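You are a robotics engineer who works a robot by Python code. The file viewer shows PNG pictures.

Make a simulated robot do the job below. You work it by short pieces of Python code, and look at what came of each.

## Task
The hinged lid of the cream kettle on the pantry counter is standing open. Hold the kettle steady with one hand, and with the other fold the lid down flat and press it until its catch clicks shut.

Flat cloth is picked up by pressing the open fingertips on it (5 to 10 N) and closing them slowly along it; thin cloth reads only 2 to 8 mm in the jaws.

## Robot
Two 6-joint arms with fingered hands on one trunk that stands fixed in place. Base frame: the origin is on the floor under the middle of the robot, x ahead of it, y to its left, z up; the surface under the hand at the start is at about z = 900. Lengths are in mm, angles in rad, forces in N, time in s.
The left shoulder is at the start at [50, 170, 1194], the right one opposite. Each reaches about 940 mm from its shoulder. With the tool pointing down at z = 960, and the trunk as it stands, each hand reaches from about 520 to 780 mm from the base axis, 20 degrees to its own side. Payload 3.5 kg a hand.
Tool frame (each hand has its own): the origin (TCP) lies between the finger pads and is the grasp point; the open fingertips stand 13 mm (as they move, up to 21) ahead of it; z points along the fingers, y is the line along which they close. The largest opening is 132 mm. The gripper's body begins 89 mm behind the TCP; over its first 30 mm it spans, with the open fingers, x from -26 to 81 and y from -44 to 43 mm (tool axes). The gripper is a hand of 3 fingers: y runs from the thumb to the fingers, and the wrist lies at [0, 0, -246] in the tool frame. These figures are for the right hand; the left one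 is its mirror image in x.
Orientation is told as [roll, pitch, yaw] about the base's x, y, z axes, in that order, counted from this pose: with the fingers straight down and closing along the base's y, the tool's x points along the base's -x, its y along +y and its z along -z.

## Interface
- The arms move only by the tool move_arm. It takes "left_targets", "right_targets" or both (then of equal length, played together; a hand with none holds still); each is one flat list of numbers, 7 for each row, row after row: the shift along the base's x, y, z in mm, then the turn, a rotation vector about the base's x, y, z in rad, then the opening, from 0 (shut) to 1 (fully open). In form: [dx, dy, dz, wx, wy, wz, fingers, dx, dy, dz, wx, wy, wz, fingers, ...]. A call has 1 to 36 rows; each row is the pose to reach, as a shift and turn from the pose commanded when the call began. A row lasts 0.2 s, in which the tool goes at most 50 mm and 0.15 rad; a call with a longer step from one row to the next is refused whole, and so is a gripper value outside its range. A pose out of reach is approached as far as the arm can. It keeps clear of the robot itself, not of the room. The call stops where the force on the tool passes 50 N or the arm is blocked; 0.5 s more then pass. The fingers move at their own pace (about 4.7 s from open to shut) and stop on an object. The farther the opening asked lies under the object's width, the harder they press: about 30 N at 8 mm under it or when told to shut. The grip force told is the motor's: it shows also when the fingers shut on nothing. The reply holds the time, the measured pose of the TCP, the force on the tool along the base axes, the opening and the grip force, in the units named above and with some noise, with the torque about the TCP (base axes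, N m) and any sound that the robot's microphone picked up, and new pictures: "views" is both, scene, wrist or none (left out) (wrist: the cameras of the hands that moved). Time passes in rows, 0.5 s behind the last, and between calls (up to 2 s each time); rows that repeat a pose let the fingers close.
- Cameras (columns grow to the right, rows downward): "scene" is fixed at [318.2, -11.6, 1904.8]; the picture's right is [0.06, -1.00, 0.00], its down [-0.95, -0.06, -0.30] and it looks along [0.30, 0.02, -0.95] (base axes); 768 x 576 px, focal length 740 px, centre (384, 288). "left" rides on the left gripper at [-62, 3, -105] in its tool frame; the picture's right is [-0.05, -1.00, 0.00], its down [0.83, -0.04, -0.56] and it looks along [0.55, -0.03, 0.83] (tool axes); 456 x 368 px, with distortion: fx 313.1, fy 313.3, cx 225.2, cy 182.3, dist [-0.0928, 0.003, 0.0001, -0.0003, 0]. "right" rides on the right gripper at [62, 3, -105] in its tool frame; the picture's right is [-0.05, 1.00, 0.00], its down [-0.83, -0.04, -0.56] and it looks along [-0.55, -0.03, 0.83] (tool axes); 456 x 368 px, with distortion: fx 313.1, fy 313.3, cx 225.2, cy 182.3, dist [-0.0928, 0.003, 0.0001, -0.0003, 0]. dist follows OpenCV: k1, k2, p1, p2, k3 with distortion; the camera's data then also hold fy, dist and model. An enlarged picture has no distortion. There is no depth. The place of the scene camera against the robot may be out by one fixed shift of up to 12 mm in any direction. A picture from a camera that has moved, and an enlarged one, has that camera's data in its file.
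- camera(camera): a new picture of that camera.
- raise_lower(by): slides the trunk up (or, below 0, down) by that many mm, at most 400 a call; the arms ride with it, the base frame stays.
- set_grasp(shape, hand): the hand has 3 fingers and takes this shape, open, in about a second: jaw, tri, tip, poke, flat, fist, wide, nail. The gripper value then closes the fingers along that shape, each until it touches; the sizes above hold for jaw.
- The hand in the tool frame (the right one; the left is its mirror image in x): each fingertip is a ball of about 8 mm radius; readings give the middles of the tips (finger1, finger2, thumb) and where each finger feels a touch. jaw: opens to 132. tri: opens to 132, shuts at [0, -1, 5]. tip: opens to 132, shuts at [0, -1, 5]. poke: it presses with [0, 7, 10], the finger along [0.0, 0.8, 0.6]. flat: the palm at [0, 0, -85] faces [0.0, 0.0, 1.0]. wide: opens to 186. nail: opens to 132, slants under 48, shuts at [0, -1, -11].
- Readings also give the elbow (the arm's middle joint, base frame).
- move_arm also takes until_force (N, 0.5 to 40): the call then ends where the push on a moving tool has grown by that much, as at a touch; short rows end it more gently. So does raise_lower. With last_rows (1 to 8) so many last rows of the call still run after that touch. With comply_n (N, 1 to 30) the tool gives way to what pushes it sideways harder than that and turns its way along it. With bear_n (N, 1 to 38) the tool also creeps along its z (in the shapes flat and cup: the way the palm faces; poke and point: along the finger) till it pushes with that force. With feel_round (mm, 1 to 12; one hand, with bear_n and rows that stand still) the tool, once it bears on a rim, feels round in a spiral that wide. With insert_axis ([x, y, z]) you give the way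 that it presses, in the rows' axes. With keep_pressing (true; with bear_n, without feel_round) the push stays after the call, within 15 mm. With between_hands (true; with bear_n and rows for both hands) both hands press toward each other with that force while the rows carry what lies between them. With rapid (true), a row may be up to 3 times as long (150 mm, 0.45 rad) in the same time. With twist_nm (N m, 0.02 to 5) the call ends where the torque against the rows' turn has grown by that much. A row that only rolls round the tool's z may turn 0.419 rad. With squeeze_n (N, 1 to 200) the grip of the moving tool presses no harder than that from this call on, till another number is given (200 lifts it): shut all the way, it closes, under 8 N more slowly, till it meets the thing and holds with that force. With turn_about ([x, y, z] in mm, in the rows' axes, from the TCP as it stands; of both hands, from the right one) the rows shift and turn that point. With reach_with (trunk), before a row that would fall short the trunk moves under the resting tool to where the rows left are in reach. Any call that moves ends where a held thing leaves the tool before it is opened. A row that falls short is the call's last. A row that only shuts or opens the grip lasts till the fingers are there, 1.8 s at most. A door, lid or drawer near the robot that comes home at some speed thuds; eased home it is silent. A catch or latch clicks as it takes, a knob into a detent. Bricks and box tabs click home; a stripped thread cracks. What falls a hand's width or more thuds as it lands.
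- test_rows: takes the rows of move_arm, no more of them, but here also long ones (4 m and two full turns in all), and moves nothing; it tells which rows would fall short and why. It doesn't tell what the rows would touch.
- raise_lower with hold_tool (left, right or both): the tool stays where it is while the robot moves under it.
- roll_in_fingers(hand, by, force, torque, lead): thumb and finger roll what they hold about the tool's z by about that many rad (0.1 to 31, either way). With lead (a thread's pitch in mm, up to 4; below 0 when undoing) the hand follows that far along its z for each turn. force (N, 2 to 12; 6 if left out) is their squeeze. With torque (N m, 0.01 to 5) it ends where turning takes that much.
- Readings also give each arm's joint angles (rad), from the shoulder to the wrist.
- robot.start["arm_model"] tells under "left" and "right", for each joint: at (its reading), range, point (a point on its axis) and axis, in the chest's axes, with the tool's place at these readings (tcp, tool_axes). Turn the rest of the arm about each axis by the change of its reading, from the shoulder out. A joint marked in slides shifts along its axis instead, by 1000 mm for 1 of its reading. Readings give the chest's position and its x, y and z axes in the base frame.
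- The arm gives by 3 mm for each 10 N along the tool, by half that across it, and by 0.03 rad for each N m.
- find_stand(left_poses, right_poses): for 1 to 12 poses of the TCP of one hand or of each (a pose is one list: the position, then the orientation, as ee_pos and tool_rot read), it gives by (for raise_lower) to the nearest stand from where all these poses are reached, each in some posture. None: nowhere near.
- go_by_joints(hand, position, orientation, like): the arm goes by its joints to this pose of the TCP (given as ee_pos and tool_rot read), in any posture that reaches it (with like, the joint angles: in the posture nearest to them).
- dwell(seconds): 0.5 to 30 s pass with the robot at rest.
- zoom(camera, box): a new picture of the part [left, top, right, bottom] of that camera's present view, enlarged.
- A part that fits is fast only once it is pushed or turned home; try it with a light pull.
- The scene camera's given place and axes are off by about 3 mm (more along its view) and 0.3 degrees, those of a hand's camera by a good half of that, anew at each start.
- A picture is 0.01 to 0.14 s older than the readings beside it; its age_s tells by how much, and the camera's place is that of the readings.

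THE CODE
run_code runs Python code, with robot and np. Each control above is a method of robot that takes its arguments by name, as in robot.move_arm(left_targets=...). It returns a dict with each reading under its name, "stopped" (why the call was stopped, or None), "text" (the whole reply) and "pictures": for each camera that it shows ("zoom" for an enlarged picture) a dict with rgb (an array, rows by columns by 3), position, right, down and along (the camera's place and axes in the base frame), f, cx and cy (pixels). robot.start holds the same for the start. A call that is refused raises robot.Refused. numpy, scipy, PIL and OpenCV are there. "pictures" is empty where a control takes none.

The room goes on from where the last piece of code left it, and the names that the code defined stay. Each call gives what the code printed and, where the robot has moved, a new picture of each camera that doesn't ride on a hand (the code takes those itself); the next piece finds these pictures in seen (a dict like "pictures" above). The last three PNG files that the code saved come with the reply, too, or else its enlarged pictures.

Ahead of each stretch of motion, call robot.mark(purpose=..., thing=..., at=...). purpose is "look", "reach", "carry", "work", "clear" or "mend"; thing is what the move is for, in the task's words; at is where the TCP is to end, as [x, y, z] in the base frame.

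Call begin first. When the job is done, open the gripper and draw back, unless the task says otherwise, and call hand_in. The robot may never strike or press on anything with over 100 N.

Request:
begin()

```text
The code runs in /workdir/runs/start0.
clock: 0.0
left_ee_pos: [561.2, 170.0, 1118.2]
left_tool_rot: [0.001, 0.001, 0.0]
left_ft_force: [0.4, 0.6, -0.2]
left_ft_torque: [-0.03, 0.0, -0.02]
left_gripper_width: 131.9
left_finger_force: 0.1
left_shape: jaw
left_fingertips: [[-11.9, 73.9, 4.8], [11.7, 73.5, 4.7], [0.8, -75.6, 4.0]]
left_joint angles: [0.0, 1.895, 0.0, 0.119, 0.0, -1.895, 1.571]
left_elbow: [469.3, 171.5, 1334.8]
right_ee_pos: [681.7, -168.9, 1079.7]
right_tool_rot: [0.0, 0.0, 0.0]
right_ft_force: [-0.3, -0.6, 0.5]
right_ft_torque: [0.0, 0.02, 0.0]
right_gripper_width: 132.1
right_finger_force: 0.1
right_shape: jaw
right_fingertips: [[12.3, 74.3, 5.4], [-11.8, 73.7, 5.1], [-0.2, -75.3, 4.0]]
right_joint angles: [0.0, 1.778, 0.0, 0.227, 0.0, -1.778, -1.571]
right_elbow: [586.8, -167.9, 1303.0]
trunk travel left (down, up): [-679.0, 31.0]
chest position: [0.0, 0.4, 1193.2]
chest axes: [[1.0, 0.0, -0.0003], [0.0, 1.0, 0.0], [0.0003, 0.0, 1.0]]
at 0 s; pictures: scene
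```

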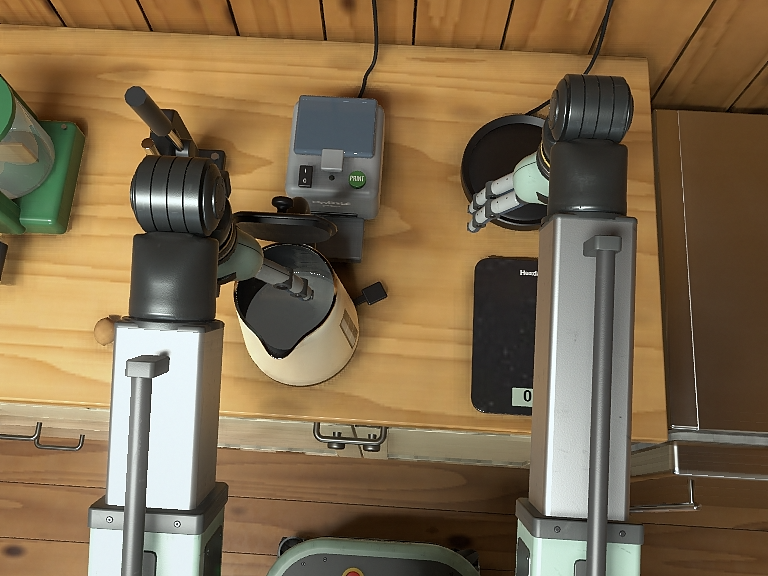

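```python
from PIL import Image
def save(p,name):
    Image.fromarray(np.asarray(p['rgb']).astype('uint8')).save(name)
z=robot.zoom(camera='scene',box=[200,170,420,400]); print(z['text']); save(z['pictures']['zoom'],'z.png')
Z0=z['pictures']['zoom']
l=robot.camera(camera='left'); save(l['pictures']['left'],'l.png');L0=l['pictures']['left']
r=robot.camera(camera='right'); save(r['pictures']['right'],'r.png');R0=r['pictures']['right']
for p in (Z0,L0,R0): print({k:v for k,v in p.items() if k!='rgb'})
print(robot.start['arm_model'])
```

```text
2.50 times; it has an f, cx and cy of its own
{'position': array([ 318.2,  -11.6, 1904.8]), 'right': array([ 0.0606, -0.9982,  0.    ]), 'down': array([-0.9519, -0.0578, -0.301 ]), 'along': array([ 0.3004,  0.0182, -0.9536]), 'f': 1853.3, 'cx': 569.3, 'cy': 295.5, 'age_s': 0.088}
{'position': array([ 623.6,  171.5, 1223.3]), 'right': array([ 0.0492, -0.9988, -0.    ]), 'down': array([-0.8301, -0.0409,  0.5562]), 'along': array([-0.5555, -0.0273, -0.8311]), 'f': 313.1, 'cx': 225.2, 'cy': 182.3, 'fy': 313.3, 'dist': array([-0.0928,  0.003 ,  0.0001, -0.0003,  0.    ]), 'model': 'radial', 'age_s': 0.045}
{'position': array([ 623. , -165. , 1183.4]), 'right': array([ 5.110e-02,  9.986e-01, -2.000e-04]), 'down': array([ 0.8303, -0.0425,  0.5557]), 'along': array([ 0.5549, -0.0285, -0.8315]), 'f': 313.1, 'cx': 225.2, 'cy': 182.3, 'fy': 313.3, 'dist': array([-0.0928,  0.003 ,  0.0001, -0.0003,  0.    ]), 'model': 'radial', 'age_s': 0.032}
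{'left': {'at': [-0.00017, 1.89508, 0.00017, 0.11938, -0.00035, -1.89473, 1.57062], 'range': [[-1.8675, 1.8675], [0.66323, 2.40855], [0.0, 0.0], [0.0, 0.27925], [-2.86234, 2.86234], [-2.00713, 2.00713], [-3.00197, 3.00197]], 'point': [[49.7, 170.0, -129.3], [49.7, 170.0, 0.7], [334.0, 169.9, 96.4], [466.2, 169.9, 140.8], [466.2, 169.9, 140.8], [561.0, 169.9, 172.7], [561.0, 169.9, 107.7]], 'axis': [[-0.0003, 0.0, 1.0], [-0.0002, -1.0, 0.0], [0.0, 0.0, 0.0], [0.9478, -0.0002, 0.3189], [-0.9478, 0.0002, -0.3189], [-0.0001, -1.0, -0.0003], [-0.0006, -0.0003, 1.0]], 'slides': [False, False, False, True, False, False, False], 'tcp': [561.1, 170.0, -73.6], 'tool_axes': [[-1.0, 0.0003, -0.0006], [0.0003, 1.0, 0.0003], [0.0006, 0.0003, -1.0]]}, 'right': {'at': [0.0, 1.77797, 0.0, 0.22619, 0.0, -1.77797, -1.57062], 'range': [[-1.8675, 1.8675], [0.66323, 2.40855], [0.0, 0.0], [0.0, 0.27925], [-2.86234, 2.86234], [-2.00713, 2.00713], [-3.00197, 3.00197]], 'point': [[49.7, -170.0, -129.3], [49.7, -170.0, 0.7], [343.2, -170.0, 62.5], [584.2, -170.0, 113.2], [584.2, -170.0, 113.2], [682.0, -170.0, 133.8], [682.0, -170.0, 68.8]], 'axis': [[0.0003, 0.0, -1.0], [0.0, -1.0, 0.0], [0.0, 0.0, 0.0], [0.9786, 0.0, 0.2059], [0.9786, 0.0, 0.2059], [0.0, -1.0, 0.0001], [0.0003, -0.0001, -1.0]], 'slides': [False, False, False, True, False, False, False], 'tcp': [682.1, -170.0, -112.6], 'tool_axes': [[-1.0, 0.0001, -0.0003], [0.0001, 1.0, -0.0001], [0.0003, -0.0001, -1.0]]}}
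at 0 s; pictures: z.png, l.png, r.png
```

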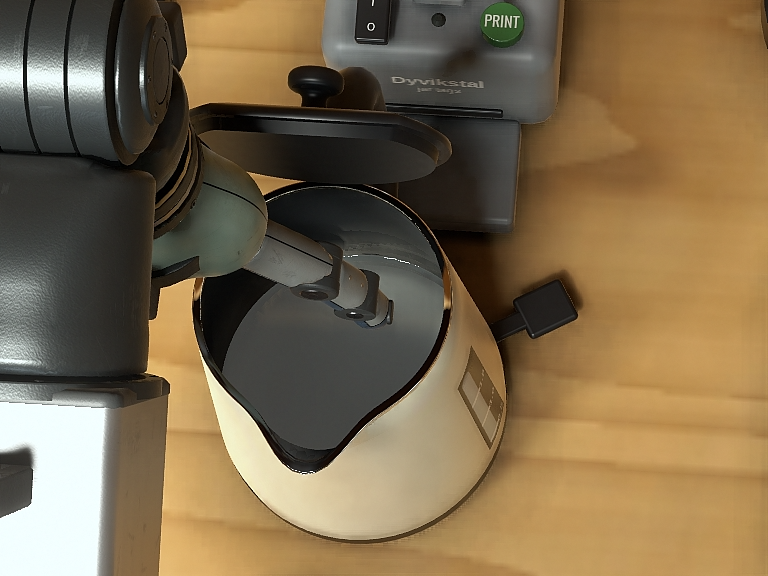

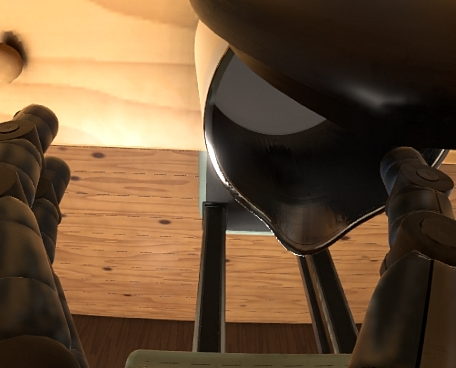

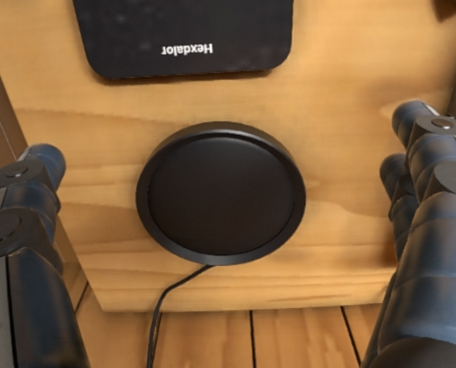

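```python
z=robot.zoom(camera='scene',box=[220,180,350,278]); save(z['pictures']['zoom'],'z1.png');Z1=z['pictures']['zoom']
z=robot.zoom(camera='scene',box=[60,60,420,330]); save(z['pictures']['zoom'],'z2.png');Z2=z['pictures']['zoom']
z=robot.zoom(camera='left',box=[0,0,456,368]); save(z['pictures']['zoom'],'z3.png');Z3=z['pictures']['zoom']
for p in (Z1,Z2,Z3): print({k:v for k,v in p.items() if k!='rgb'}, p['rgb'].shape)
```

```text
{'position': array([ 318.2,  -11.6, 1904.8]), 'right': array([ 0.0606, -0.9982,  0.    ]), 'down': array([-0.9519, -0.0578, -0.301 ]), 'along': array([ 0.3004,  0.0182, -0.9536]), 'f': 4349.6, 'cx': 965.9, 'cy': 634.8, 'age_s': 0.088} (576, 768, 3)
{'position': array([ 318.2,  -11.6, 1904.8]), 'right': array([ 0.0606, -0.9982,  0.    ]), 'down': array([-0.9519, -0.0578, -0.301 ]), 'along': array([ 0.3004,  0.0182, -0.9536]), 'f': 1578.8, 'cx': 691.2, 'cy': 486.4, 'age_s': 0.088} (576, 768, 3)
{'position': array([ 623.6,  171.5, 1223.3]), 'right': array([ 0.0492, -0.9988, -0.    ]), 'down': array([-0.8301, -0.0409,  0.5562]), 'along': array([-0.5555, -0.0273, -0.8311]), 'f': 282.9, 'cx': 224.4, 'cy': 184.4, 'age_s': 0.045} (373, 456, 3)
at 0 s; pictures: z1.png, z2.png, z3.png
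```

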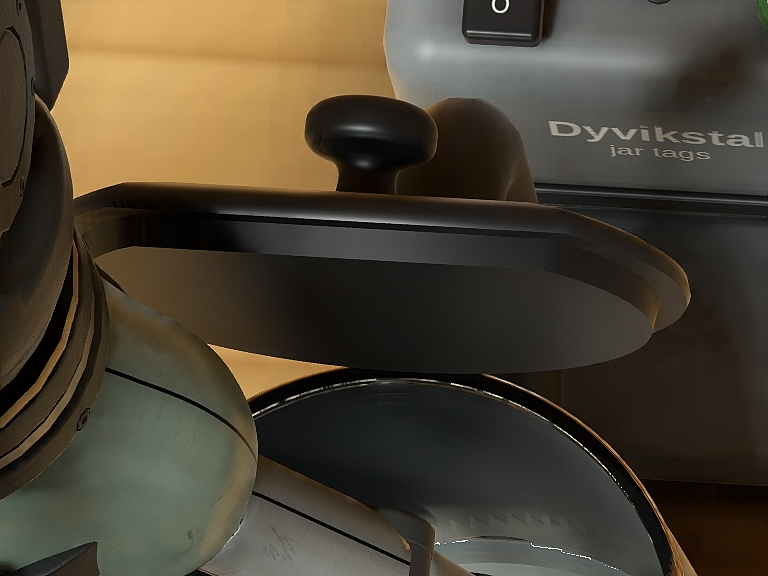

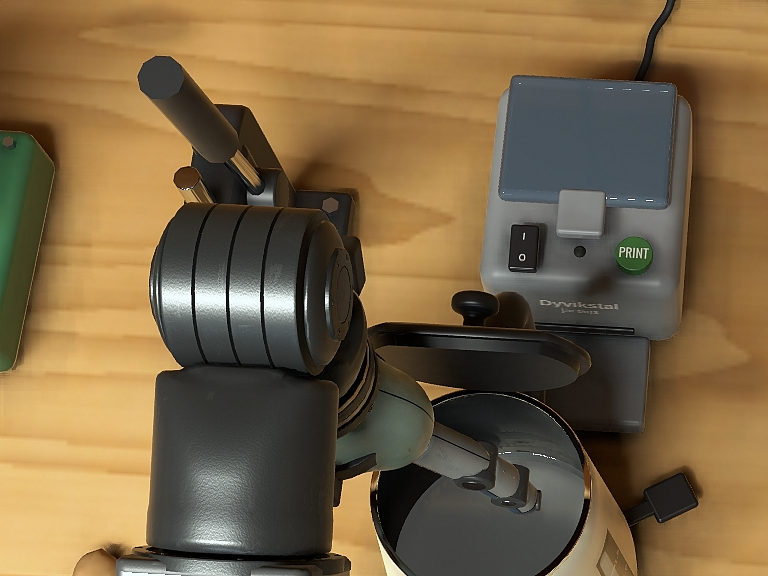

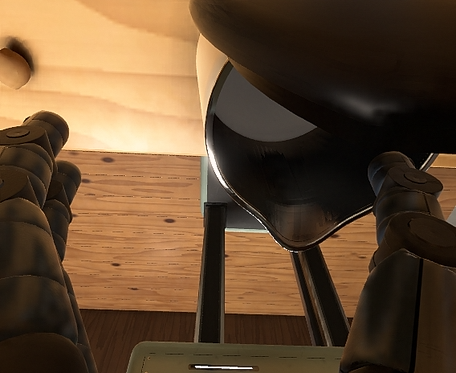

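```python
def ray(p,u,v):
    d=np.array(p['along'])+np.array(p['right'])*(u-p['cx'])/p['f']+np.array(p['down'])*(v-p['cy'])/p['f']
    return np.array(p['position'],float),d/np.linalg.norm(d)
def atz(p,u,v,z):
    o,d=ray(p,u,v); return o+d*(z-o[2])/d[2]
def proj(p,X):
    X=np.atleast_2d(X)-np.array(p['position'])
    a=X@np.array(p['along'])
    return np.c_[p['cx']+p['f']*(X@np.array(p['right']))/a,p['cy']+p['f']*(X@np.array(p['down']))/a]
def tri(*obs):
    A=np.zeros((3,3));b=np.zeros(3)
    for p,u,v in obs:
        o,d=ray(p,u,v);M=np.eye(3)-np.outer(d,d);A+=M;b+=M@o
    X=np.linalg.solve(A,b)
    return X,[np.linalg.norm(np.cross(X-ray(p,u,v)[0],ray(p,u,v)[1])) for p,u,v in obs]
np.set_printoptions(precision=1,suppress=True)
print(tri((Z0,306,472),(Z3,302,251)))
for z in (1060,1080,1100):
    print(z,[atz(Z0,u,v,z) for u,v in [(193,305),(452,285),(335,181),(306,472),(410,385),(230,395)]])
print([atz(Z0,u,v,900) for u,v in [(360,545),(509,385),(250,495),(470,490),(545,307)]])
z=robot.zoom(camera='left',box=[170,0,456,280]); save(z['pictures']['zoom'],'z4.png');Z4=z['pictures']['zoom']
im=Z4['rgb'].astype(float)/255
Image.fromarray((im**0.5*255).astype('uint8')).resize((im.shape[1]*2,im.shape[0]*2),Image.LANCZOS).save('z4.png')
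im=Z0['rgb'].astype(float)/255
Image.fromarray((im**0.6*255).astype('uint8')).resize((im.shape[1]*3//2,im.shape[0]*3//2),Image.LANCZOS).save('z0.png')
print(Z4['rgb'].shape)
```

```text
(array([ 485.2,  114.8, 1092.6]), [np.float64(1.5225641774883132), np.float64(1.5225641774883758)])
1060 [array([ 568.7,  183.5, 1060. ]), array([ 586.2,   60.9, 1060. ]), array([ 635.8,  122.1, 1060. ]), array([ 491.2,  121.3, 1060. ]), array([ 535.7,   76.7, 1060. ]), array([ 525.7,  160.8, 1060. ])]
1080 [array([ 562.8,  178.9, 1080. ]), array([ 579.8,   59.2, 1080. ]), array([ 628.3,  118.9, 1080. ]), array([ 487.1,  118.1, 1080. ]), array([ 530.5,   74.6, 1080. ]), array([ 520.8,  156.7, 1080. ])]
1100 [array([ 556.8,  174.3, 1100. ]), array([ 573.5,   57.5, 1100. ]), array([ 620.8,  115.8, 1100. ]), array([ 483.,  115., 1100.]), array([ 525.4,   72.5, 1100. ]), array([ 515.9,  152.6, 1100. ])]
[array([485.4, 112.9, 900. ]), array([580.2,  38.1, 900. ]), array([509.3, 175.9, 900. ]), array([519.4,  55.3, 900. ]), array([627.1,  20.9, 900. ])]
(373, 456, 3)
at 0 s; pictures: z4.png, z0.png
```

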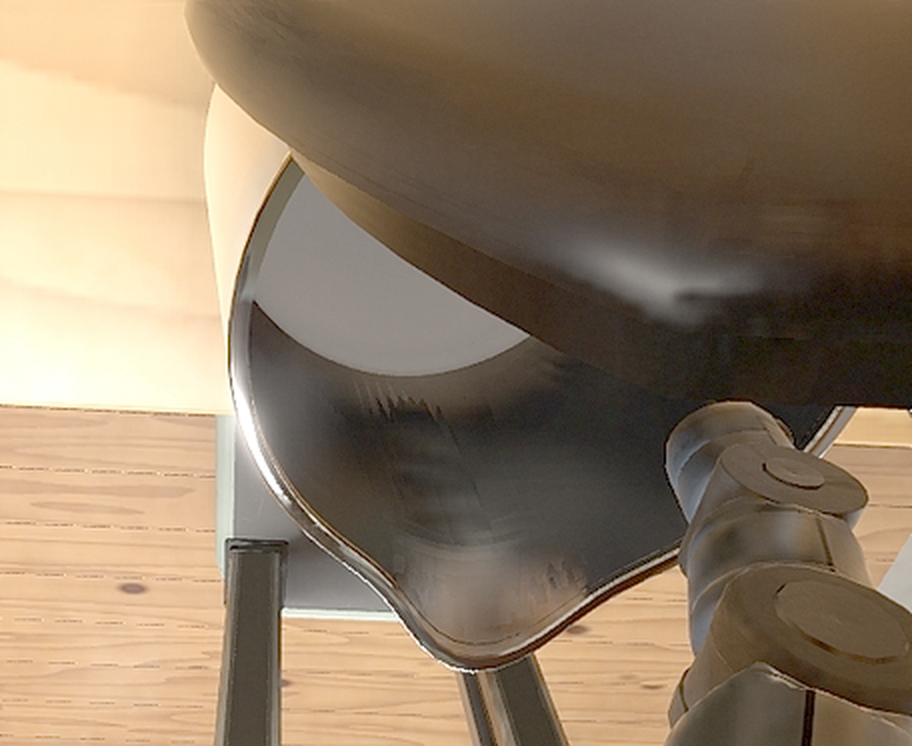

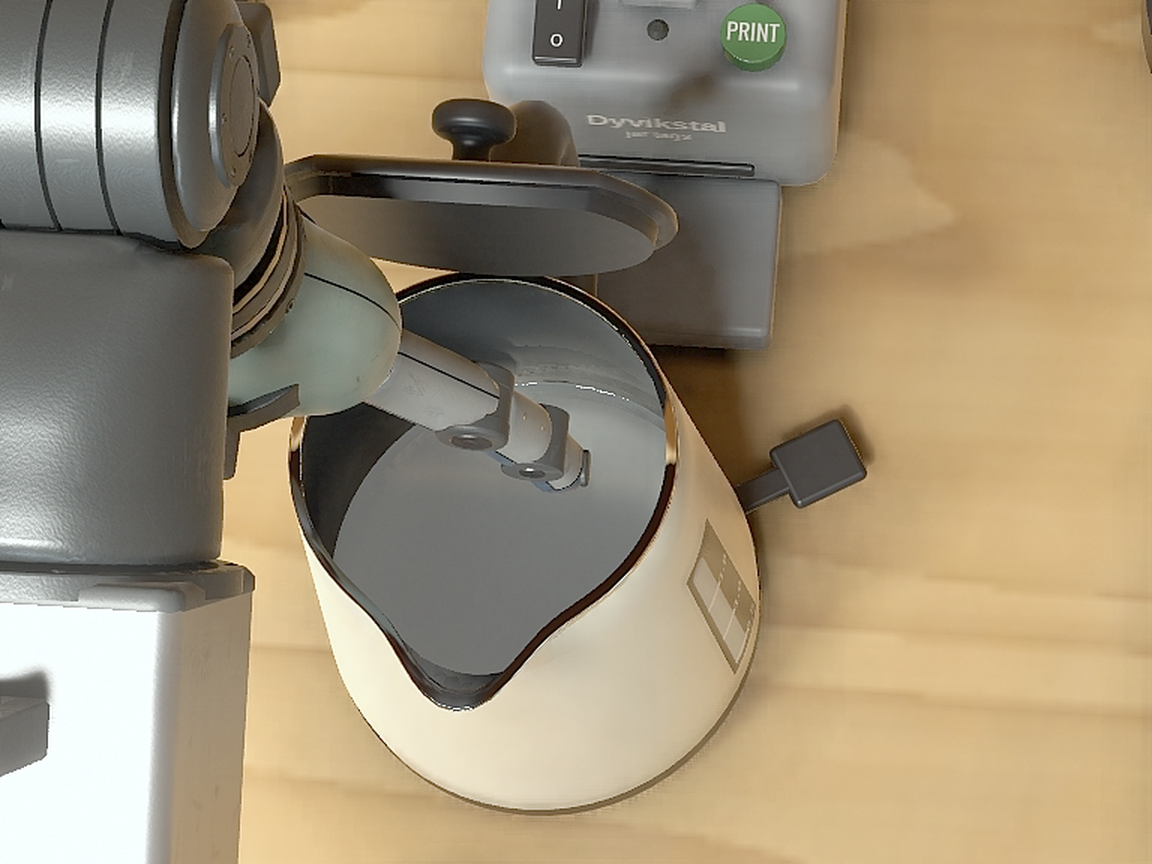

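```python
from scipy.optimize import least_squares
rimS=np.array([(290,460),(297,510),(320,565),(678,430),(672,500),(645,560),(668,385),(640,335),(600,298),(550,277),(490,271),(440,278),(405,292)])/1.5
rimL=np.array([(229,350),(235,290),(255,220),(288,155),(236,420),(262,480),(300,530),(850,415),(825,460)])/2
def res(q):
    r=[np.linalg.norm(atz(Z0,u,v,q[2])[:2]-q[:2])-q[3] for u,v in rimS]
    r+=[np.linalg.norm(atz(Z4,u,v,q[2])[:2]-q[:2])-q[3] for u,v in rimL]
    return r
s=least_squares(res,[565,118,1090,60]);print(s.x,s.fun)
baseS=np.array([(380,755),(430,790),(490,810),(550,815),(620,803),(680,770),(725,725),(752,665),(762,600)])/1.5
for zb in (890,900,910):
    s2=least_squares(lambda q:[np.linalg.norm(atz(Z0,u,v,zb)[:2]-q[:2])-q[2] for u,v in baseS],[565,118,75]);print(zb,s2.x,s2.fun)
# counter height from the right camera
S0=robot.start['pictures']['scene']
zr=robot.zoom(camera='right',box=[0,0,456,368]);ZR=zr['pictures']['zoom'];save(ZR,'zr.png')
z=robot.zoom(camera='scene',box=[340,90,680,440]); save(z['pictures']['zoom'],'z5.png');Z5=z['pictures']['zoom']
# lid features on the plane y=const
for nm,(u,v) in dict(knob=(371,128),topL=(125,185),topR=(560,208),side=(691,295),plugTL=(133,246),plugTR=(545,268),plugB=(440,372),handle=(470,98)).items():
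    o,d=ray(Z1,u,v); print(nm,[o+d*(z-o[2])/d[2] for z in (1090,1130,1160,1190,1210)])
```

```text
[ 564.6  117.  1091.    60.6] [-1.2 -1.5 -0.7 -0.7 -0.6  0.1 -0.4  0.1  0.5 -0.1 -1.  -1.1 -1.6  0.6
  1.   1.8  2.6  0.5 -0.2 -0.4  0.4  2. ]
890 [569.2 120.2  82.5] [ 0.9 -0.1 -1.  -0.9  0.3  0.6  1.1 -0.3 -0.7]
900 [566.7 118.9  81.7] [ 0.9 -0.1 -1.  -0.9  0.3  0.6  1.1 -0.3 -0.7]
910 [564.2 117.6  80.9] [ 0.9 -0.1 -1.  -0.9  0.3  0.6  1.1 -0.3 -0.7]
knob [array([ 675.7,  131.6, 1090. ]), array([ 658.2,  124.6, 1130. ]), array([ 645. ,  119.3, 1160. ]), array([ 631.8,  114. , 1190. ]), array([ 623.1,  110.5, 1210. ])]
topL [array([ 660.1,  180.2, 1090. ]), array([ 643.4,  170.8, 1130. ]), array([ 630.8,  163.7, 1160. ]), array([ 618.2,  156.7, 1190. ]), array([ 609.8,  152. , 1210. ])]
topR [array([ 660.5,   91.6, 1090. ]), array([ 643.7,   86.5, 1130. ]), array([ 631. ,   82.7, 1160. ]), array([ 618.4,   78.9, 1190. ]), array([ 610. ,   76.4, 1210. ])]
side [array([ 643.2,   63.6, 1090. ]), array([ 627.2,   59.9, 1130. ]), array([ 615.2,   57.1, 1160. ]), array([ 603.3,   54.3, 1190. ]), array([ 595.3,   52.5, 1210. ])]
plugTL [array([ 646.9,  177. , 1090. ]), array([ 630.8,  167.8, 1130. ]), array([ 618.7,  160.8, 1160. ]), array([ 606.6,  153.9, 1190. ]), array([ 598.5,  149.2, 1210. ])]
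plugTR [array([ 647.2,   93.4, 1090. ]), array([ 631.1,   88.3, 1130. ]), array([ 618.9,   84.4, 1160. ]), array([ 606.8,   80.6, 1190. ]), array([ 598.8,   78. , 1210. ])]
plugB [array([ 623.6,  112.4, 1090. ]), array([ 608.6,  106.3, 1130. ]), array([ 597.3,  101.8, 1160. ]), array([ 586.1,   97.2, 1190. ]), array([ 578.6,   94.2, 1210. ])]
handle [array([ 683.6,  112.1, 1090. ]), array([ 665.6,  106. , 1130. ]), array([ 652.2,  101.5, 1160. ]), array([ 638.7,   96.9, 1190. ]), array([ 629.8,   93.9, 1210. ])]
at 0 s; pictures: zr.png, z5.png
```

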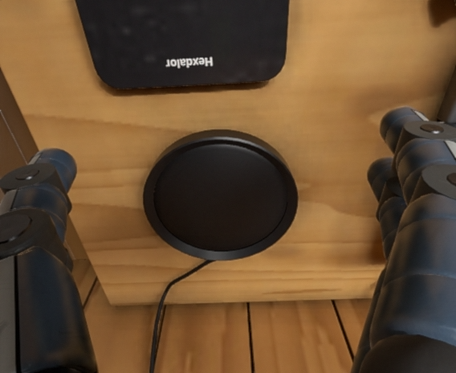

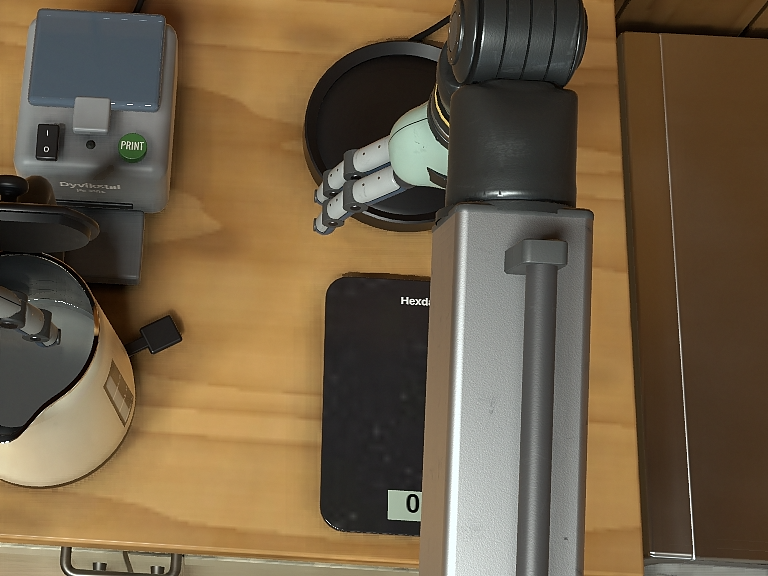

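```python
print(tri((Z1,133,246),(Z4,650/2,397/2)))
plugS=[(600,290),(640,315),(653,333),(630,355),(580,368),(500,374),(400,371),(300,361),(215,346),(97,258),(133,246),(545,268)]
chS=[(133,246),(545,268),(340,257)]
plugL=np.array([(300,172),(350,220),(420,272),(500,322),(580,366),(650,397)])/2
chL=np.array([(680,400),(850,406),(905,408)])/2
def onlid(p,u,v,q):
    C=q[:3];a=q[3];yw=q[6]
    Rz=np.array([[np.cos(yw),-np.sin(yw),0],[np.sin(yw),np.cos(yw),0],[0,0,1]])
    n=Rz@np.array([np.sin(a),0,np.cos(a)]);f=Rz@np.array([-np.cos(a),0,np.sin(a)])
    o,d=ray(p,u,v);X=o+d*((C-o)@n)/(d@n)-C
    return np.array([X@f,X@Rz[:,1]])
def outline(q):
    C=q[:3];a=q[3];yw=q[6]
    Rz=np.array([[np.cos(yw),-np.sin(yw),0],[np.sin(yw),np.cos(yw),0],[0,0,1]])
    f=Rz@np.array([-np.cos(a),0,np.sin(a)]);t=np.linspace(0,2*np.pi,6000)
    return C+np.outer(np.minimum(q[4]*np.cos(t),q[5]),f)+np.outer(q[4]*np.sin(t),Rz[:,1]),f,Rz[:,1]
def res(q):
    P,f,yy=outline(q);a=proj(Z1,P);b=proj(Z4,P)
    r=[np.min(np.linalg.norm(a-np.array(x),axis=1))/5 for x in plugS+chS]
    r+=[np.min(np.linalg.norm(b-np.array(x),axis=1))/8 for x in list(plugL)+list(chL)]
    h=np.sqrt(max(q[4]**2-q[5]**2,1))
    r+=list((proj(Z1,q[:3]+f*q[5]+yy*h)[0]-[133,246])/5)+list((proj(Z1,q[:3]+f*q[5]-yy*h)[0]-[545,268])/5)
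    return r
s=least_squares(res,[606,117,1155,1.5,55,42,0],diff_step=None,x_scale=[1,1,1,.02,1,1,.02]);print(s.x,np.degrees(s.x[[3,6]]),s.fun)
from scipy.spatial.transform import Rotation as Rot
R_home=np.diag([-1.,1,-1])
def Rtool(az,tilt):
    z=np.array([np.cos(az)*np.cos(tilt),np.sin(az)*np.cos(tilt),-np.sin(tilt)])
    y=np.array([np.sin(az),-np.cos(az),0]);x=np.cross(y,z)
    return np.c_[x,y,z]
Rg=Rtool(np.radians(90),np.radians(15))
w=Rot.from_matrix(Rg@R_home.T).as_rotvec();print(w.round(3).tolist())
p0=np.array([681.7,-168.9,1079.7])
print(robot.test_rows(right_targets=list(np.array([684,0,1061])-p0)+list(w)+[.5]+list(np.array([684,117,1030])-p0)+list(w)+[.5])['text'])
print(robot.test_rows(left_targets=[0,0,110,0,0,0,.4, 50,-30,115,0,0,0,.4, 100,-53,110,0,0,0,.4, 100,-53,65,0,0,0,.4])['text'])
z=robot.zoom(camera='scene',box=[450,140,580,245]); save(z['pictures']['zoom'],'z6.png');Z6=z['pictures']['zoom']
```

```text
(array([ 607.2,  153.3, 1189.9]), [np.float64(0.7953789655365626), np.float64(0.7953789655363381)])
[ 612.3  117.2 1151.8    1.4   52.3   37.5   -0. ] [82.2 -0.3] [ 0.3  0.6  0.3  0.1  0.   0.1  0.2  0.   0.3  0.1  0.2  0.3  0.2  0.3
  0.   0.4  0.3  0.5  0.5  0.4  0.2  0.3  0.1  0.1  0.5 -0.4 -0.1  0.3]
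[1.014, 1.014, -1.322]
right hand would fall short: row 1 (row 1: joint 3 at its end (1 is at the shoulder); short by 118.0 mm and 1.361 rad; another posture of the arm reaches the last pose; with reach_with the robot looks for a place from which the rows are in reach)
right fingertips at the last pose, as now bent (base frame): [[759.0, 124.0, 1041.0], [759.0, 118.0, 1018.0], [610.0, 120.0, 1029.0]]
left hand would fall short: row 1, 2 (row 1: joint 5 at its end (1 is at the shoulder); short by 37.0 mm and 0.0 rad; another posture of the arm reaches the last pose; with reach_with the robot looks for a place from which the rows are in reach)
left fingertips at the last pose, as now bent (base frame): [[673.0, 191.0, 1179.0], [649.0, 191.0, 1179.0], [661.0, 42.0, 1180.0]]
at 0 s; pictures: scene, z6.png
```

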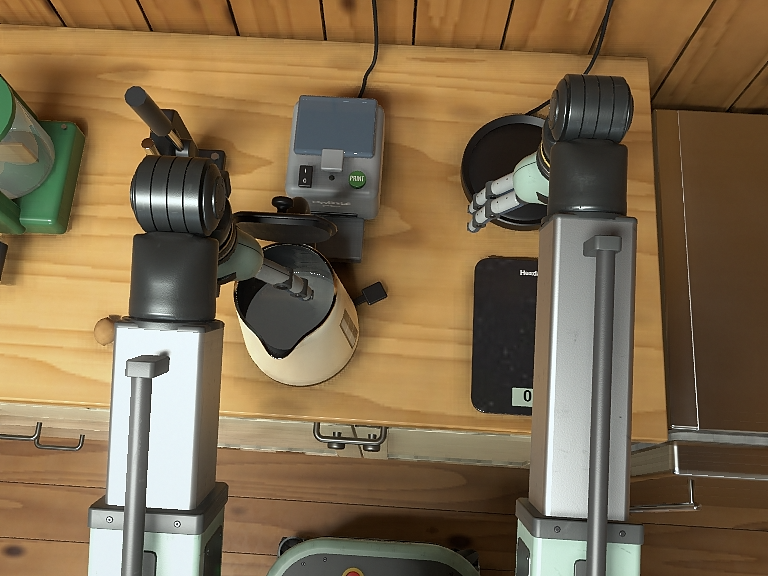

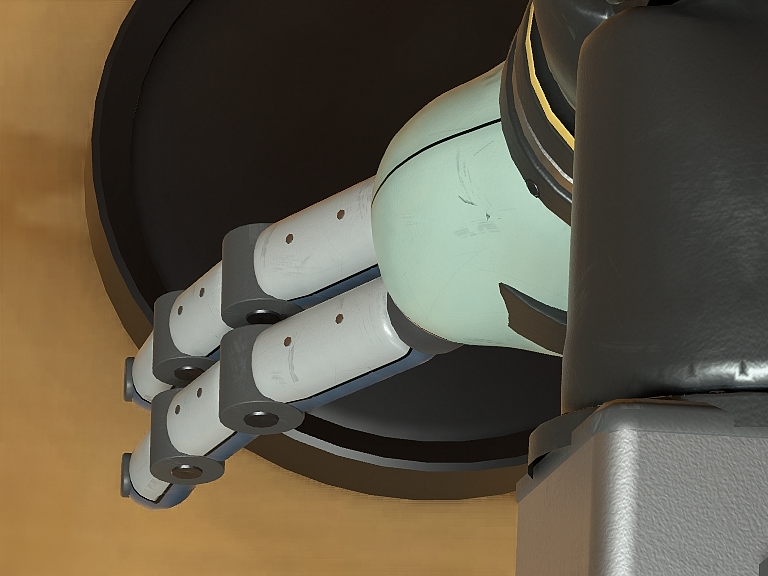

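```python
from scipy.interpolate import PchipInterpolator, CubicSpline
cmd={'left':[np.array([561.2,170,1118.6]),R_home.copy()],'right':[np.array([681.8,-169.3,1080.]),R_home.copy()]}
def rows(hand,poses):
    p0,R0=cmd[hand];out=[]
    for p,R,g in poses: out+=list(np.array(p)-p0)+list(Rot.from_matrix(R@R0.T).as_rotvec())+[float(g)]
    return [float(x) for x in out]
def go(left=None,right=None,test=False,**kw):
    a={}
    if left: a['left_targets']=rows('left',left)
    if right: a['right_targets']=rows('right',right)
    if test: return robot.test_rows(**a)
    r=robot.move_arm(**a,**kw)
    for h,ps in (('left',left),('right',right)):
        if ps:
            if r['stopped']: cmd[h]=[np.array(r[h+'_ee_pos'],float),Rot.from_euler('xyz',r[h+'_tool_rot']).as_matrix()@R_home]
            else: cmd[h]=[np.array(ps[-1][0],float),ps[-1][1]]
    return r
def Rx(a): return Rot.from_rotvec([a,0,0]).as_matrix()
def Ry(a): return Rot.from_rotvec([0,a,0]).as_matrix()
def Rz(a): return Rot.from_rotvec([0,0,a]).as_matrix()
ease=lambda t:t*t*(3-2*t)
N=22;T=np.arange(1,N+1)/N
pr=np.array([684,25,1055.])
right=[(cmd['right'][0]+(pr-cmd['right'][0])*ease(t),Rx(np.radians(75)*ease(t))@R_home@Rz(np.pi/2*ease(t)),max(.42,1-t*.9)) for t in T]
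K=np.array([[561.2,170,1118.6,0],[563,168,1170,4.5],[578,158,1218,8],[620,135,1234,7],[668,117,1228,4]])
d=np.r_[0,np.cumsum(np.linalg.norm(np.diff(K[:,:3],axis=0),axis=1))];sp=PchipInterpolator(d/d[-1],K)
left=[(sp(ease(t))[:3],Ry(-np.radians(sp(ease(t))[3]))@R_home,max(.36,1-t*.9)) for t in T]
print(np.abs(right[-1][1]-Rg).max())
print(go(left,right,test=True)['text'])
for nm,(u,v) in dict(j2=(262,418),j3=(185,472),tip=(160,482),j1=(432,340)).items():
    o,dd=ray(Z6,u,v);x={'tip':669.7}.get(nm,659.5);X=o+dd*(x-o[0])/dd[0];print(nm,X[1]+168.9,1079.7-X[2])
```

```text
2.378927006821901e-16
every row is in reach
left fingertips at the last pose, as now bent (base frame): [[681.0, 191.0, 1224.0], [657.0, 191.0, 1223.0], [668.0, 42.0, 1225.0]]
right fingertips at the last pose, as now bent (base frame): [[759.0, 32.0, 1065.0], [759.0, 26.0, 1042.0], [610.0, 28.0, 1054.0]]
j2 52.88398071433552 -39.630453816251475
j3 65.14956389399548 -8.137571357227898
tip 67.20604136406111 22.89229083877035
j1 25.161448651694258 -83.02190648688224
at 0 s; pictures: scene
```

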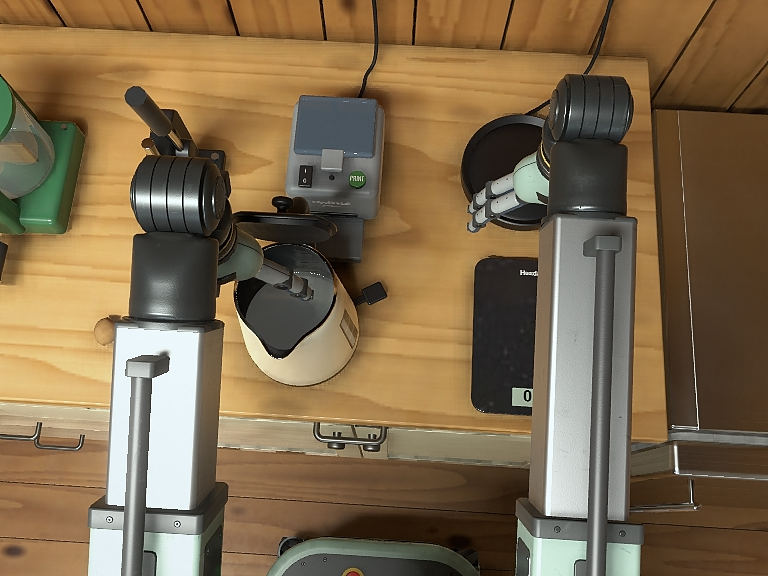

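```python
import cv2
st=robot.start
def tips(r,h):
    R=Rot.from_euler('xyz',r[h+'_tool_rot']).as_matrix()@R_home
    return np.array(r[h+'_ee_pos'])+np.array(r[h+'_fingertips'])@R.T
z=robot.zoom(camera='scene',box=[240,235,370,333]);Z7=z['pictures']['zoom']
for P,h,nm in ((Z6,'right','a.png'),(Z7,'left','b.png')):
    im=np.ascontiguousarray(P['rgb']).astype('uint8').copy()
    for X in tips(st,h):
        u,v=proj(P,X)[0];print(X,u,v);cv2.circle(im,(int(u),int(v)),int(8*P['f']/np.linalg.norm(X-P['position'])),(255,0,0),1)
    Image.fromarray(im).save(nm)
im=cv2.resize(np.ascontiguousarray(Z3['rgb']).astype('uint8'),None,fx=2,fy=2)
for X in tips(st,'left'):
    u,v=proj(Z3,X)[0]*2;cv2.circle(im,(int(u),int(v)),int(16*Z3['f']/((X-Z3['position'])@Z3['along'])),(255,0,0),1)
Image.fromarray(im).save('c.png')
```

```text
[ 669.4  -94.6 1074.3] 137.24310617586156 451.5408979235417
[ 693.5  -95.2 1074.6] 142.87456398475086 350.9129747389213
[ 681.9 -244.2 1075.7] 817.7038837878002 434.76934169135626
[ 573.1  243.9 1113.5] -398.5361663834667 211.53252430999936
[ 549.5  243.5 1113.6] -414.80205193174584 328.5101000823687
[ 560.4   94.4 1114.1] 369.93747269592006 318.42736028566287
at 0 s; pictures: a.png, b.png, c.png
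```

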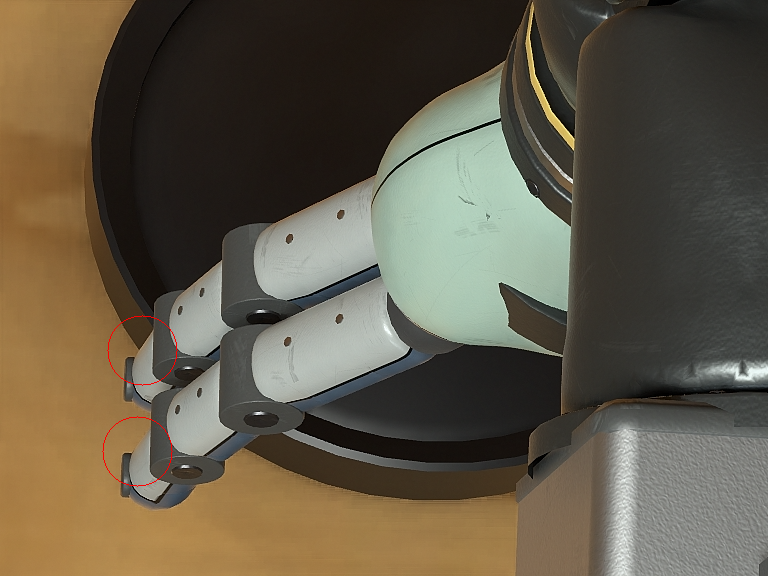

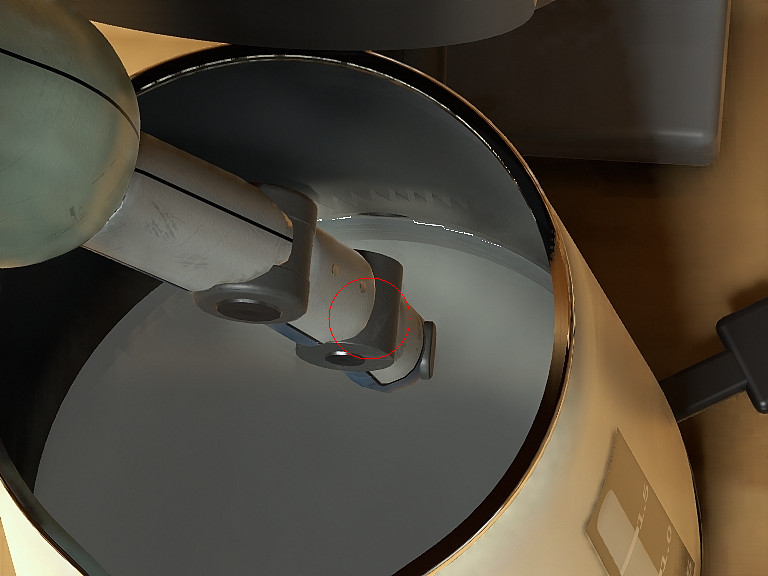

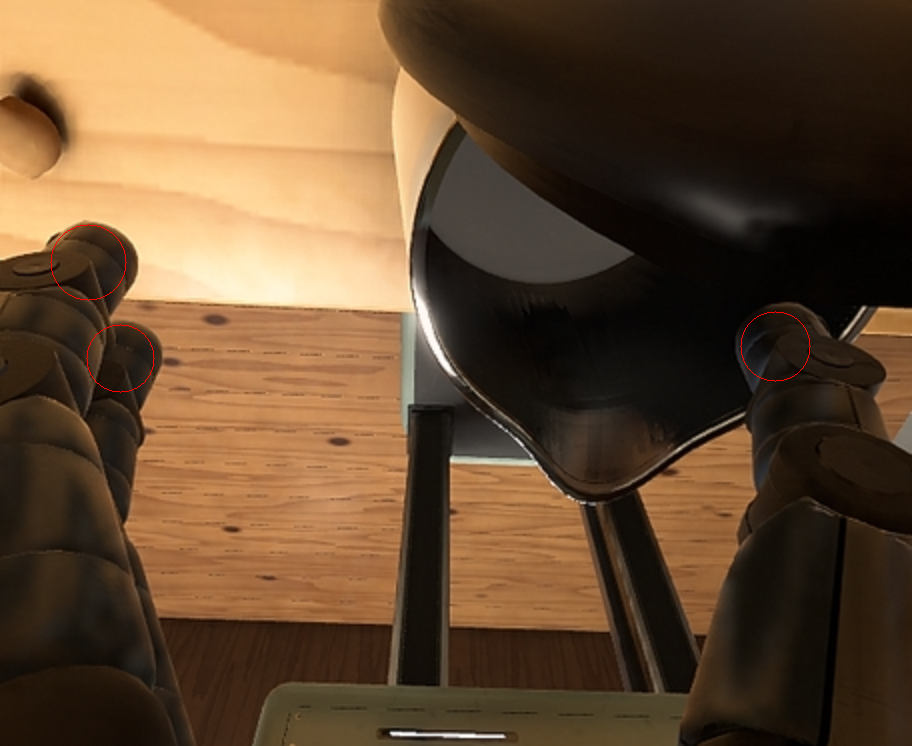

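```python
OFF=np.array([5,4.5,0.])
def fix(P): 
    Q=dict(P);Q['position']=np.array([318.2,-11.6,1904.8])+OFF;return Q
Z0,Z1,Z2,Z5,Z6,Z7=[fix(P) for P in (Z0,Z1,Z2,Z5,Z6,Z7)]
print(tri((Z0,306,472),(Z3,302,251)),tri((Z1,133,246),(Z4,650/2,397/2)))
s=least_squares(res,[616,121,1155,1.45,55,40,0],x_scale=[1,1,1,.02,1,1,.02]);print(s.x,np.degrees(s.x[[3,6]]),s.fun)
def resr(q):
    r=[np.linalg.norm(atz(Z0,u,v,q[2])[:2]-q[:2])-q[3] for u,v in rimS]
    r+=[np.linalg.norm(atz(Z4,u,v,q[2])[:2]-q[:2])-q[3] for u,v in rimL]
    return r
s=least_squares(resr,[565,118,1090,60]);print(s.x,s.fun)
```

```text
(array([ 489.6,  117.7, 1097.2]), [np.float64(2.4729987126272794), np.float64(2.4729987126272257)]) (array([ 609.9,  156.5, 1195.6]), [np.float64(0.7891440816676403), np.float64(0.789144081667651)])
[ 614.8  120.4 1158.3    1.4   51.6   36.9   -0. ] [82.4 -0.5] [ 0.3  0.4  0.4  0.1  0.   0.2  0.2  0.1  0.5  0.3  0.3  0.3  0.3  0.3
  0.1  0.4  0.5  0.5  0.3  0.2  0.2  0.3  0.1  0.1  1.  -0.5  0.1  0.3]
[ 568.3  119.6 1096.8   59.1] [ 0.9  0.7  1.5 -0.7 -0.5  0.5 -0.4  0.1  0.7  0.3 -0.2 -0.1 -0.3 -0.7
 -0.5  0.1  0.6 -0.6 -1.  -1.  -0.6  1.1]
at 0 s; pictures: none, as the robot has not moved
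```

```python
pr=np.array([688,25,1055.])
right=[(cmd['right'][0]+(pr-cmd['right'][0])*ease(t),Rx(np.radians(75)*ease(t))@R_home@Rz(np.pi/2*ease(t)),max(.42,1-t*.9)) for t in T]
K=np.array([[561.2,170,1118.6,0],[562,169,1172,4.5],[576,161,1224,9],[620,138,1241,8],[670,120,1232,4]])
d=np.r_[0,np.cumsum(np.linalg.norm(np.diff(K[:,:3],axis=0),axis=1))];sp=PchipInterpolator(d/d[-1],K)
left=[(sp(ease(t))[:3],Ry(-np.radians(sp(ease(t))[3]))@R_home,max(.36,1-t*.9)) for t in T]
tt=go(left,right,test=True)['text'];print(tt)
if tt.startswith('every'):
    robot.mark(purpose='reach',thing='cream kettle (right hand to its handle, left hand behind its lid)',at=pr.tolist())
    r=go(left,right);print(r['text'])
    ZL=robot.zoom(camera='left',box=[0,0,456,368])['pictures']['zoom']
    ZR=robot.zoom(camera='right',box=[0,0,456,368])['pictures']['zoom']
    def big(P,nm,g=.7,k=2):
        im=P['rgb'].astype(float)/255
        Image.fromarray((im**g*255).astype('uint8')).resize((int(im.shape[1]*k),int(im.shape[0]*k)),Image.LANCZOS).save(nm)
    big(ZL,'l.png');big(ZR,'r.png')
```

```text
every row is in reach
left fingertips at the last pose, as now bent (base frame): [[683.0, 194.0, 1228.0], [659.0, 194.0, 1227.0], [670.0, 45.0, 1229.0]]
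right fingertips at the last pose, as now bent (base frame): [[763.0, 32.0, 1065.0], [763.0, 26.0, 1042.0], [614.0, 28.0, 1054.0]]
clock: 5.7
left_ee_pos: [669.7, 118.7, 1232.8]
left_tool_rot: [0.002, -0.072, -0.001]
left_ft_force: [-0.5, 0.3, 0.0]
left_ft_torque: [0.0, 0.01, -0.04]
left_gripper_width: 47.7
left_finger_force: 0.0
left_shape: jaw
left_fingertips: [[-12.1, 30.7, 4.9], [12.4, 31.4, 5.0], [0.1, -32.8, 3.6]]
left_joint angles: [-0.086, 2.012, 0.0, 0.248, -0.01, -1.943, 1.653]
left_elbow: [560.0, 125.4, 1435.3]
right_ee_pos: [688.9, 22.5, 1053.8]
right_tool_rot: [0.0, 1.31, -1.568]
right_ft_force: [-0.2, -0.3, 0.1]
right_ft_torque: [0.02, 0.03, 0.0]
right_gripper_width: 53.9
right_finger_force: 0.1
right_shape: jaw
right_fingertips: [[12.0, 34.3, 5.2], [-11.9, 35.3, 5.2], [-0.2, -36.6, 3.6]]
right_joint angles: [0.068, 1.456, 0.0, 0.225, 1.304, -1.607, -0.131]
right_elbow: [590.5, -206.1, 1132.2]
left joints allow a turn about the tool's z of: [4.538, -1.222]
right joints allow a turn about the tool's z of: [3.142, -2.793]
trunk travel left (down, up): [-679.0, 31.0]
chest position: [0.2, 0.3, 1193.2]
chest axes: [[1.0, 0.0, -0.0004], [0.0, 1.0, 0.0001], [0.0004, -0.0001, 1.0]]
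at 6 s; pictures: scene, l.png, r.png
```

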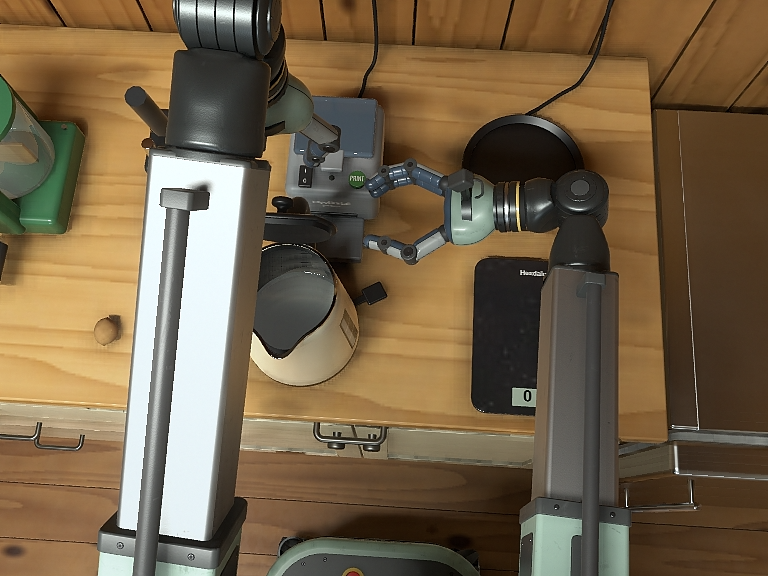

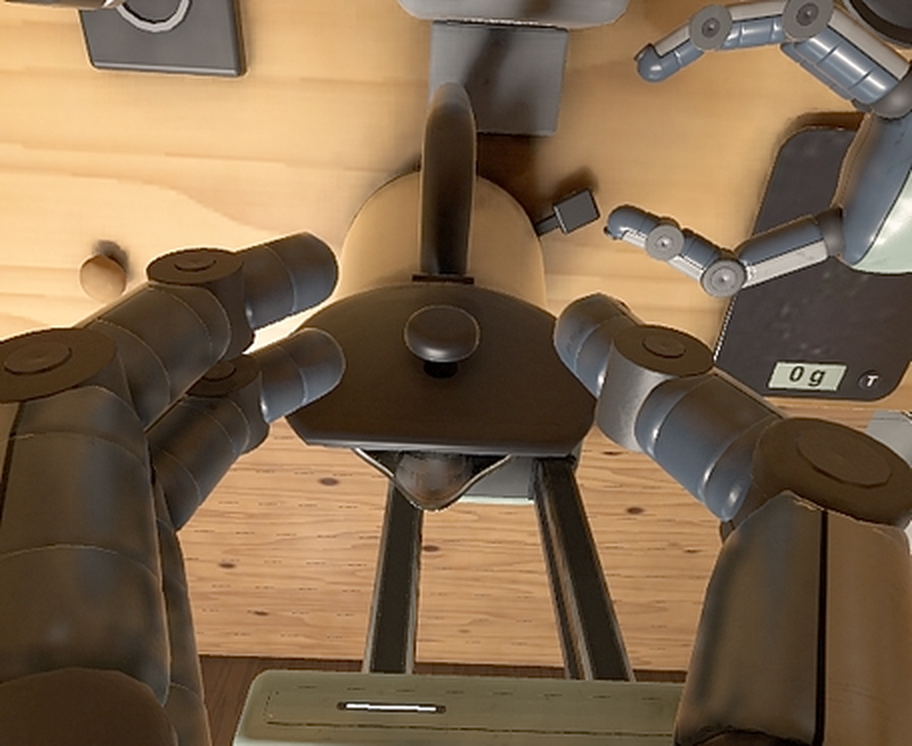

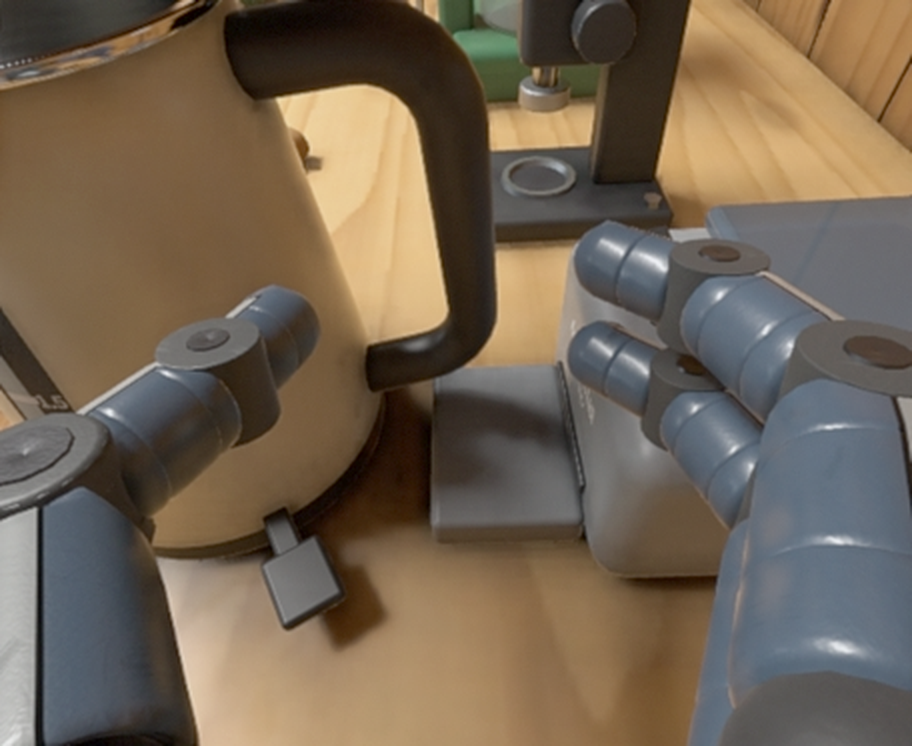

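```python
def aty(p,u,v,y):
    o,d=ray(p,u,v); return o+d*(y-o[1])/d[1]
print('knob',tri((Z1,371,128),(ZL,442/2,332/2)))
print('lid corners',tri((Z1,125,185),(ZL,305/2,442/2)),tri((Z1,560,208),(ZL,575/2,455/2)))
print('spout',tri((Z0,306,472),(ZL,430/2,510/2)))
print('handle root',tri((ZR,238/2,52/2),(ZL,445/2,272/2)))
for y in (118,121):
    print(y,[aty(ZR,u/2,v/2,y) for u,v in [(240,52),(360,40),(440,75),(456,150),(464,220),(471,300),(450,355),(375,367)]])
print('width',aty(ZR,434/2,220/2,120),aty(ZR,494/2,220/2,120))
print('body',[aty(ZR,u/2,v/2,110) for u,v in [(280,105),(320,215),(365,335)]])
print('handle from left',[atz(ZL,u/2,v/2,z) for u,v,z in [(451,95,975),(449,130,1060),(447,200,1080),(445,265,1080)]])
print('hinge',[atz(ZL,u/2,v/2,z) for u,v in [(413,277),(474,280)] for z in (1097,1102,1107)])
print('right tips from left cam',proj(ZL,tips(r,'right'))*2, proj(ZR,tips(r,'right'))*2)
print('printer',[atz(ZR,u/2,v/2,900) for u,v in [(435,540),(583,540),(600,575)]], tri((ZR,712/2,208/2),(Z2,500,200)))
ZL2=robot.zoom(camera='left',box=[130,110,320,265])['pictures']['zoom'];big(ZL2,'l2.png',.5)
```

```text
knob (array([ 643.2,  120. , 1175.9]), [np.float64(1.0535881333700077), np.float64(1.0535881333700394)])
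lid corners (array([ 617.6,  158.7, 1203.6]), [np.float64(0.664953502197576), np.float64(0.6649535021976528)]) (array([ 617.7,   79.2, 1205.8]), [np.float64(2.4337991812233577), np.float64(2.4337991812234057)])
spout (array([ 488.9,  119.8, 1096. ]), [np.float64(0.3639412437140725), np.float64(0.3639412437141199)])
handle root (array([ 630.6,  117.9, 1081.4]), [np.float64(0.6584020518899343), np.float64(0.6584020518900863)])
118 [array([ 631.8,  118. , 1081.2]), array([ 667.2,  118. , 1082.4]), array([ 689.6,  118. , 1071.6]), array([ 693.4,  118. , 1047.5]), array([ 695.2,  118. , 1020.2]), array([697. , 118. , 980.8]), array([686.5, 118. , 947.3]), array([650.4, 118. , 941.2])]
121 [array([ 630.7,  121. , 1080.2]), array([ 666.7,  121. , 1081.5]), array([ 689.5,  121. , 1070.4]), array([ 693.4,  121. , 1046. ]), array([ 695.3,  121. , 1018.2]), array([697. , 121. , 978.1]), array([686.4, 121. , 944.1]), array([649.7, 121. , 937.9])]
width [ 684.1  120.  1019.6] [ 706.4  120.  1018.2]
body [array([ 641.6,  110. , 1068.8]), array([ 645.1,  110. , 1030.6]), array([651.1, 110. , 970.9])]
handle from left [array([700.2, 118.3, 975. ]), array([ 691.2,  119.1, 1060. ]), array([ 663.8,  118.6, 1080. ]), array([ 632.9,  117.9, 1080. ])]
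hinge [array([ 632.3,  132.5, 1097. ]), array([ 634.2,  132.2, 1102. ]), array([ 636.1,  132. , 1107. ]), array([ 632.4,  104.5, 1097. ]), array([ 634.3,  104.8, 1102. ]), array([ 636.1,  105.2, 1107. ])]
right tips from left cam [[656.5  63.5]
 [654.2  60.6]
 [626.4 220.2]] [[604.9 274.8]
 [598.9 370.1]
 [277.7 344.9]]
printer [array([676.4,  49.2, 900. ]), array([742.1,  46.8, 900. ]), array([746.6,  31. , 900. ])] (array([ 794.9,  142.8, 1002.1]), [np.float64(3.6388035505954752), np.float64(3.6388035505955734)])
at 6 s; pictures: l2.png
```

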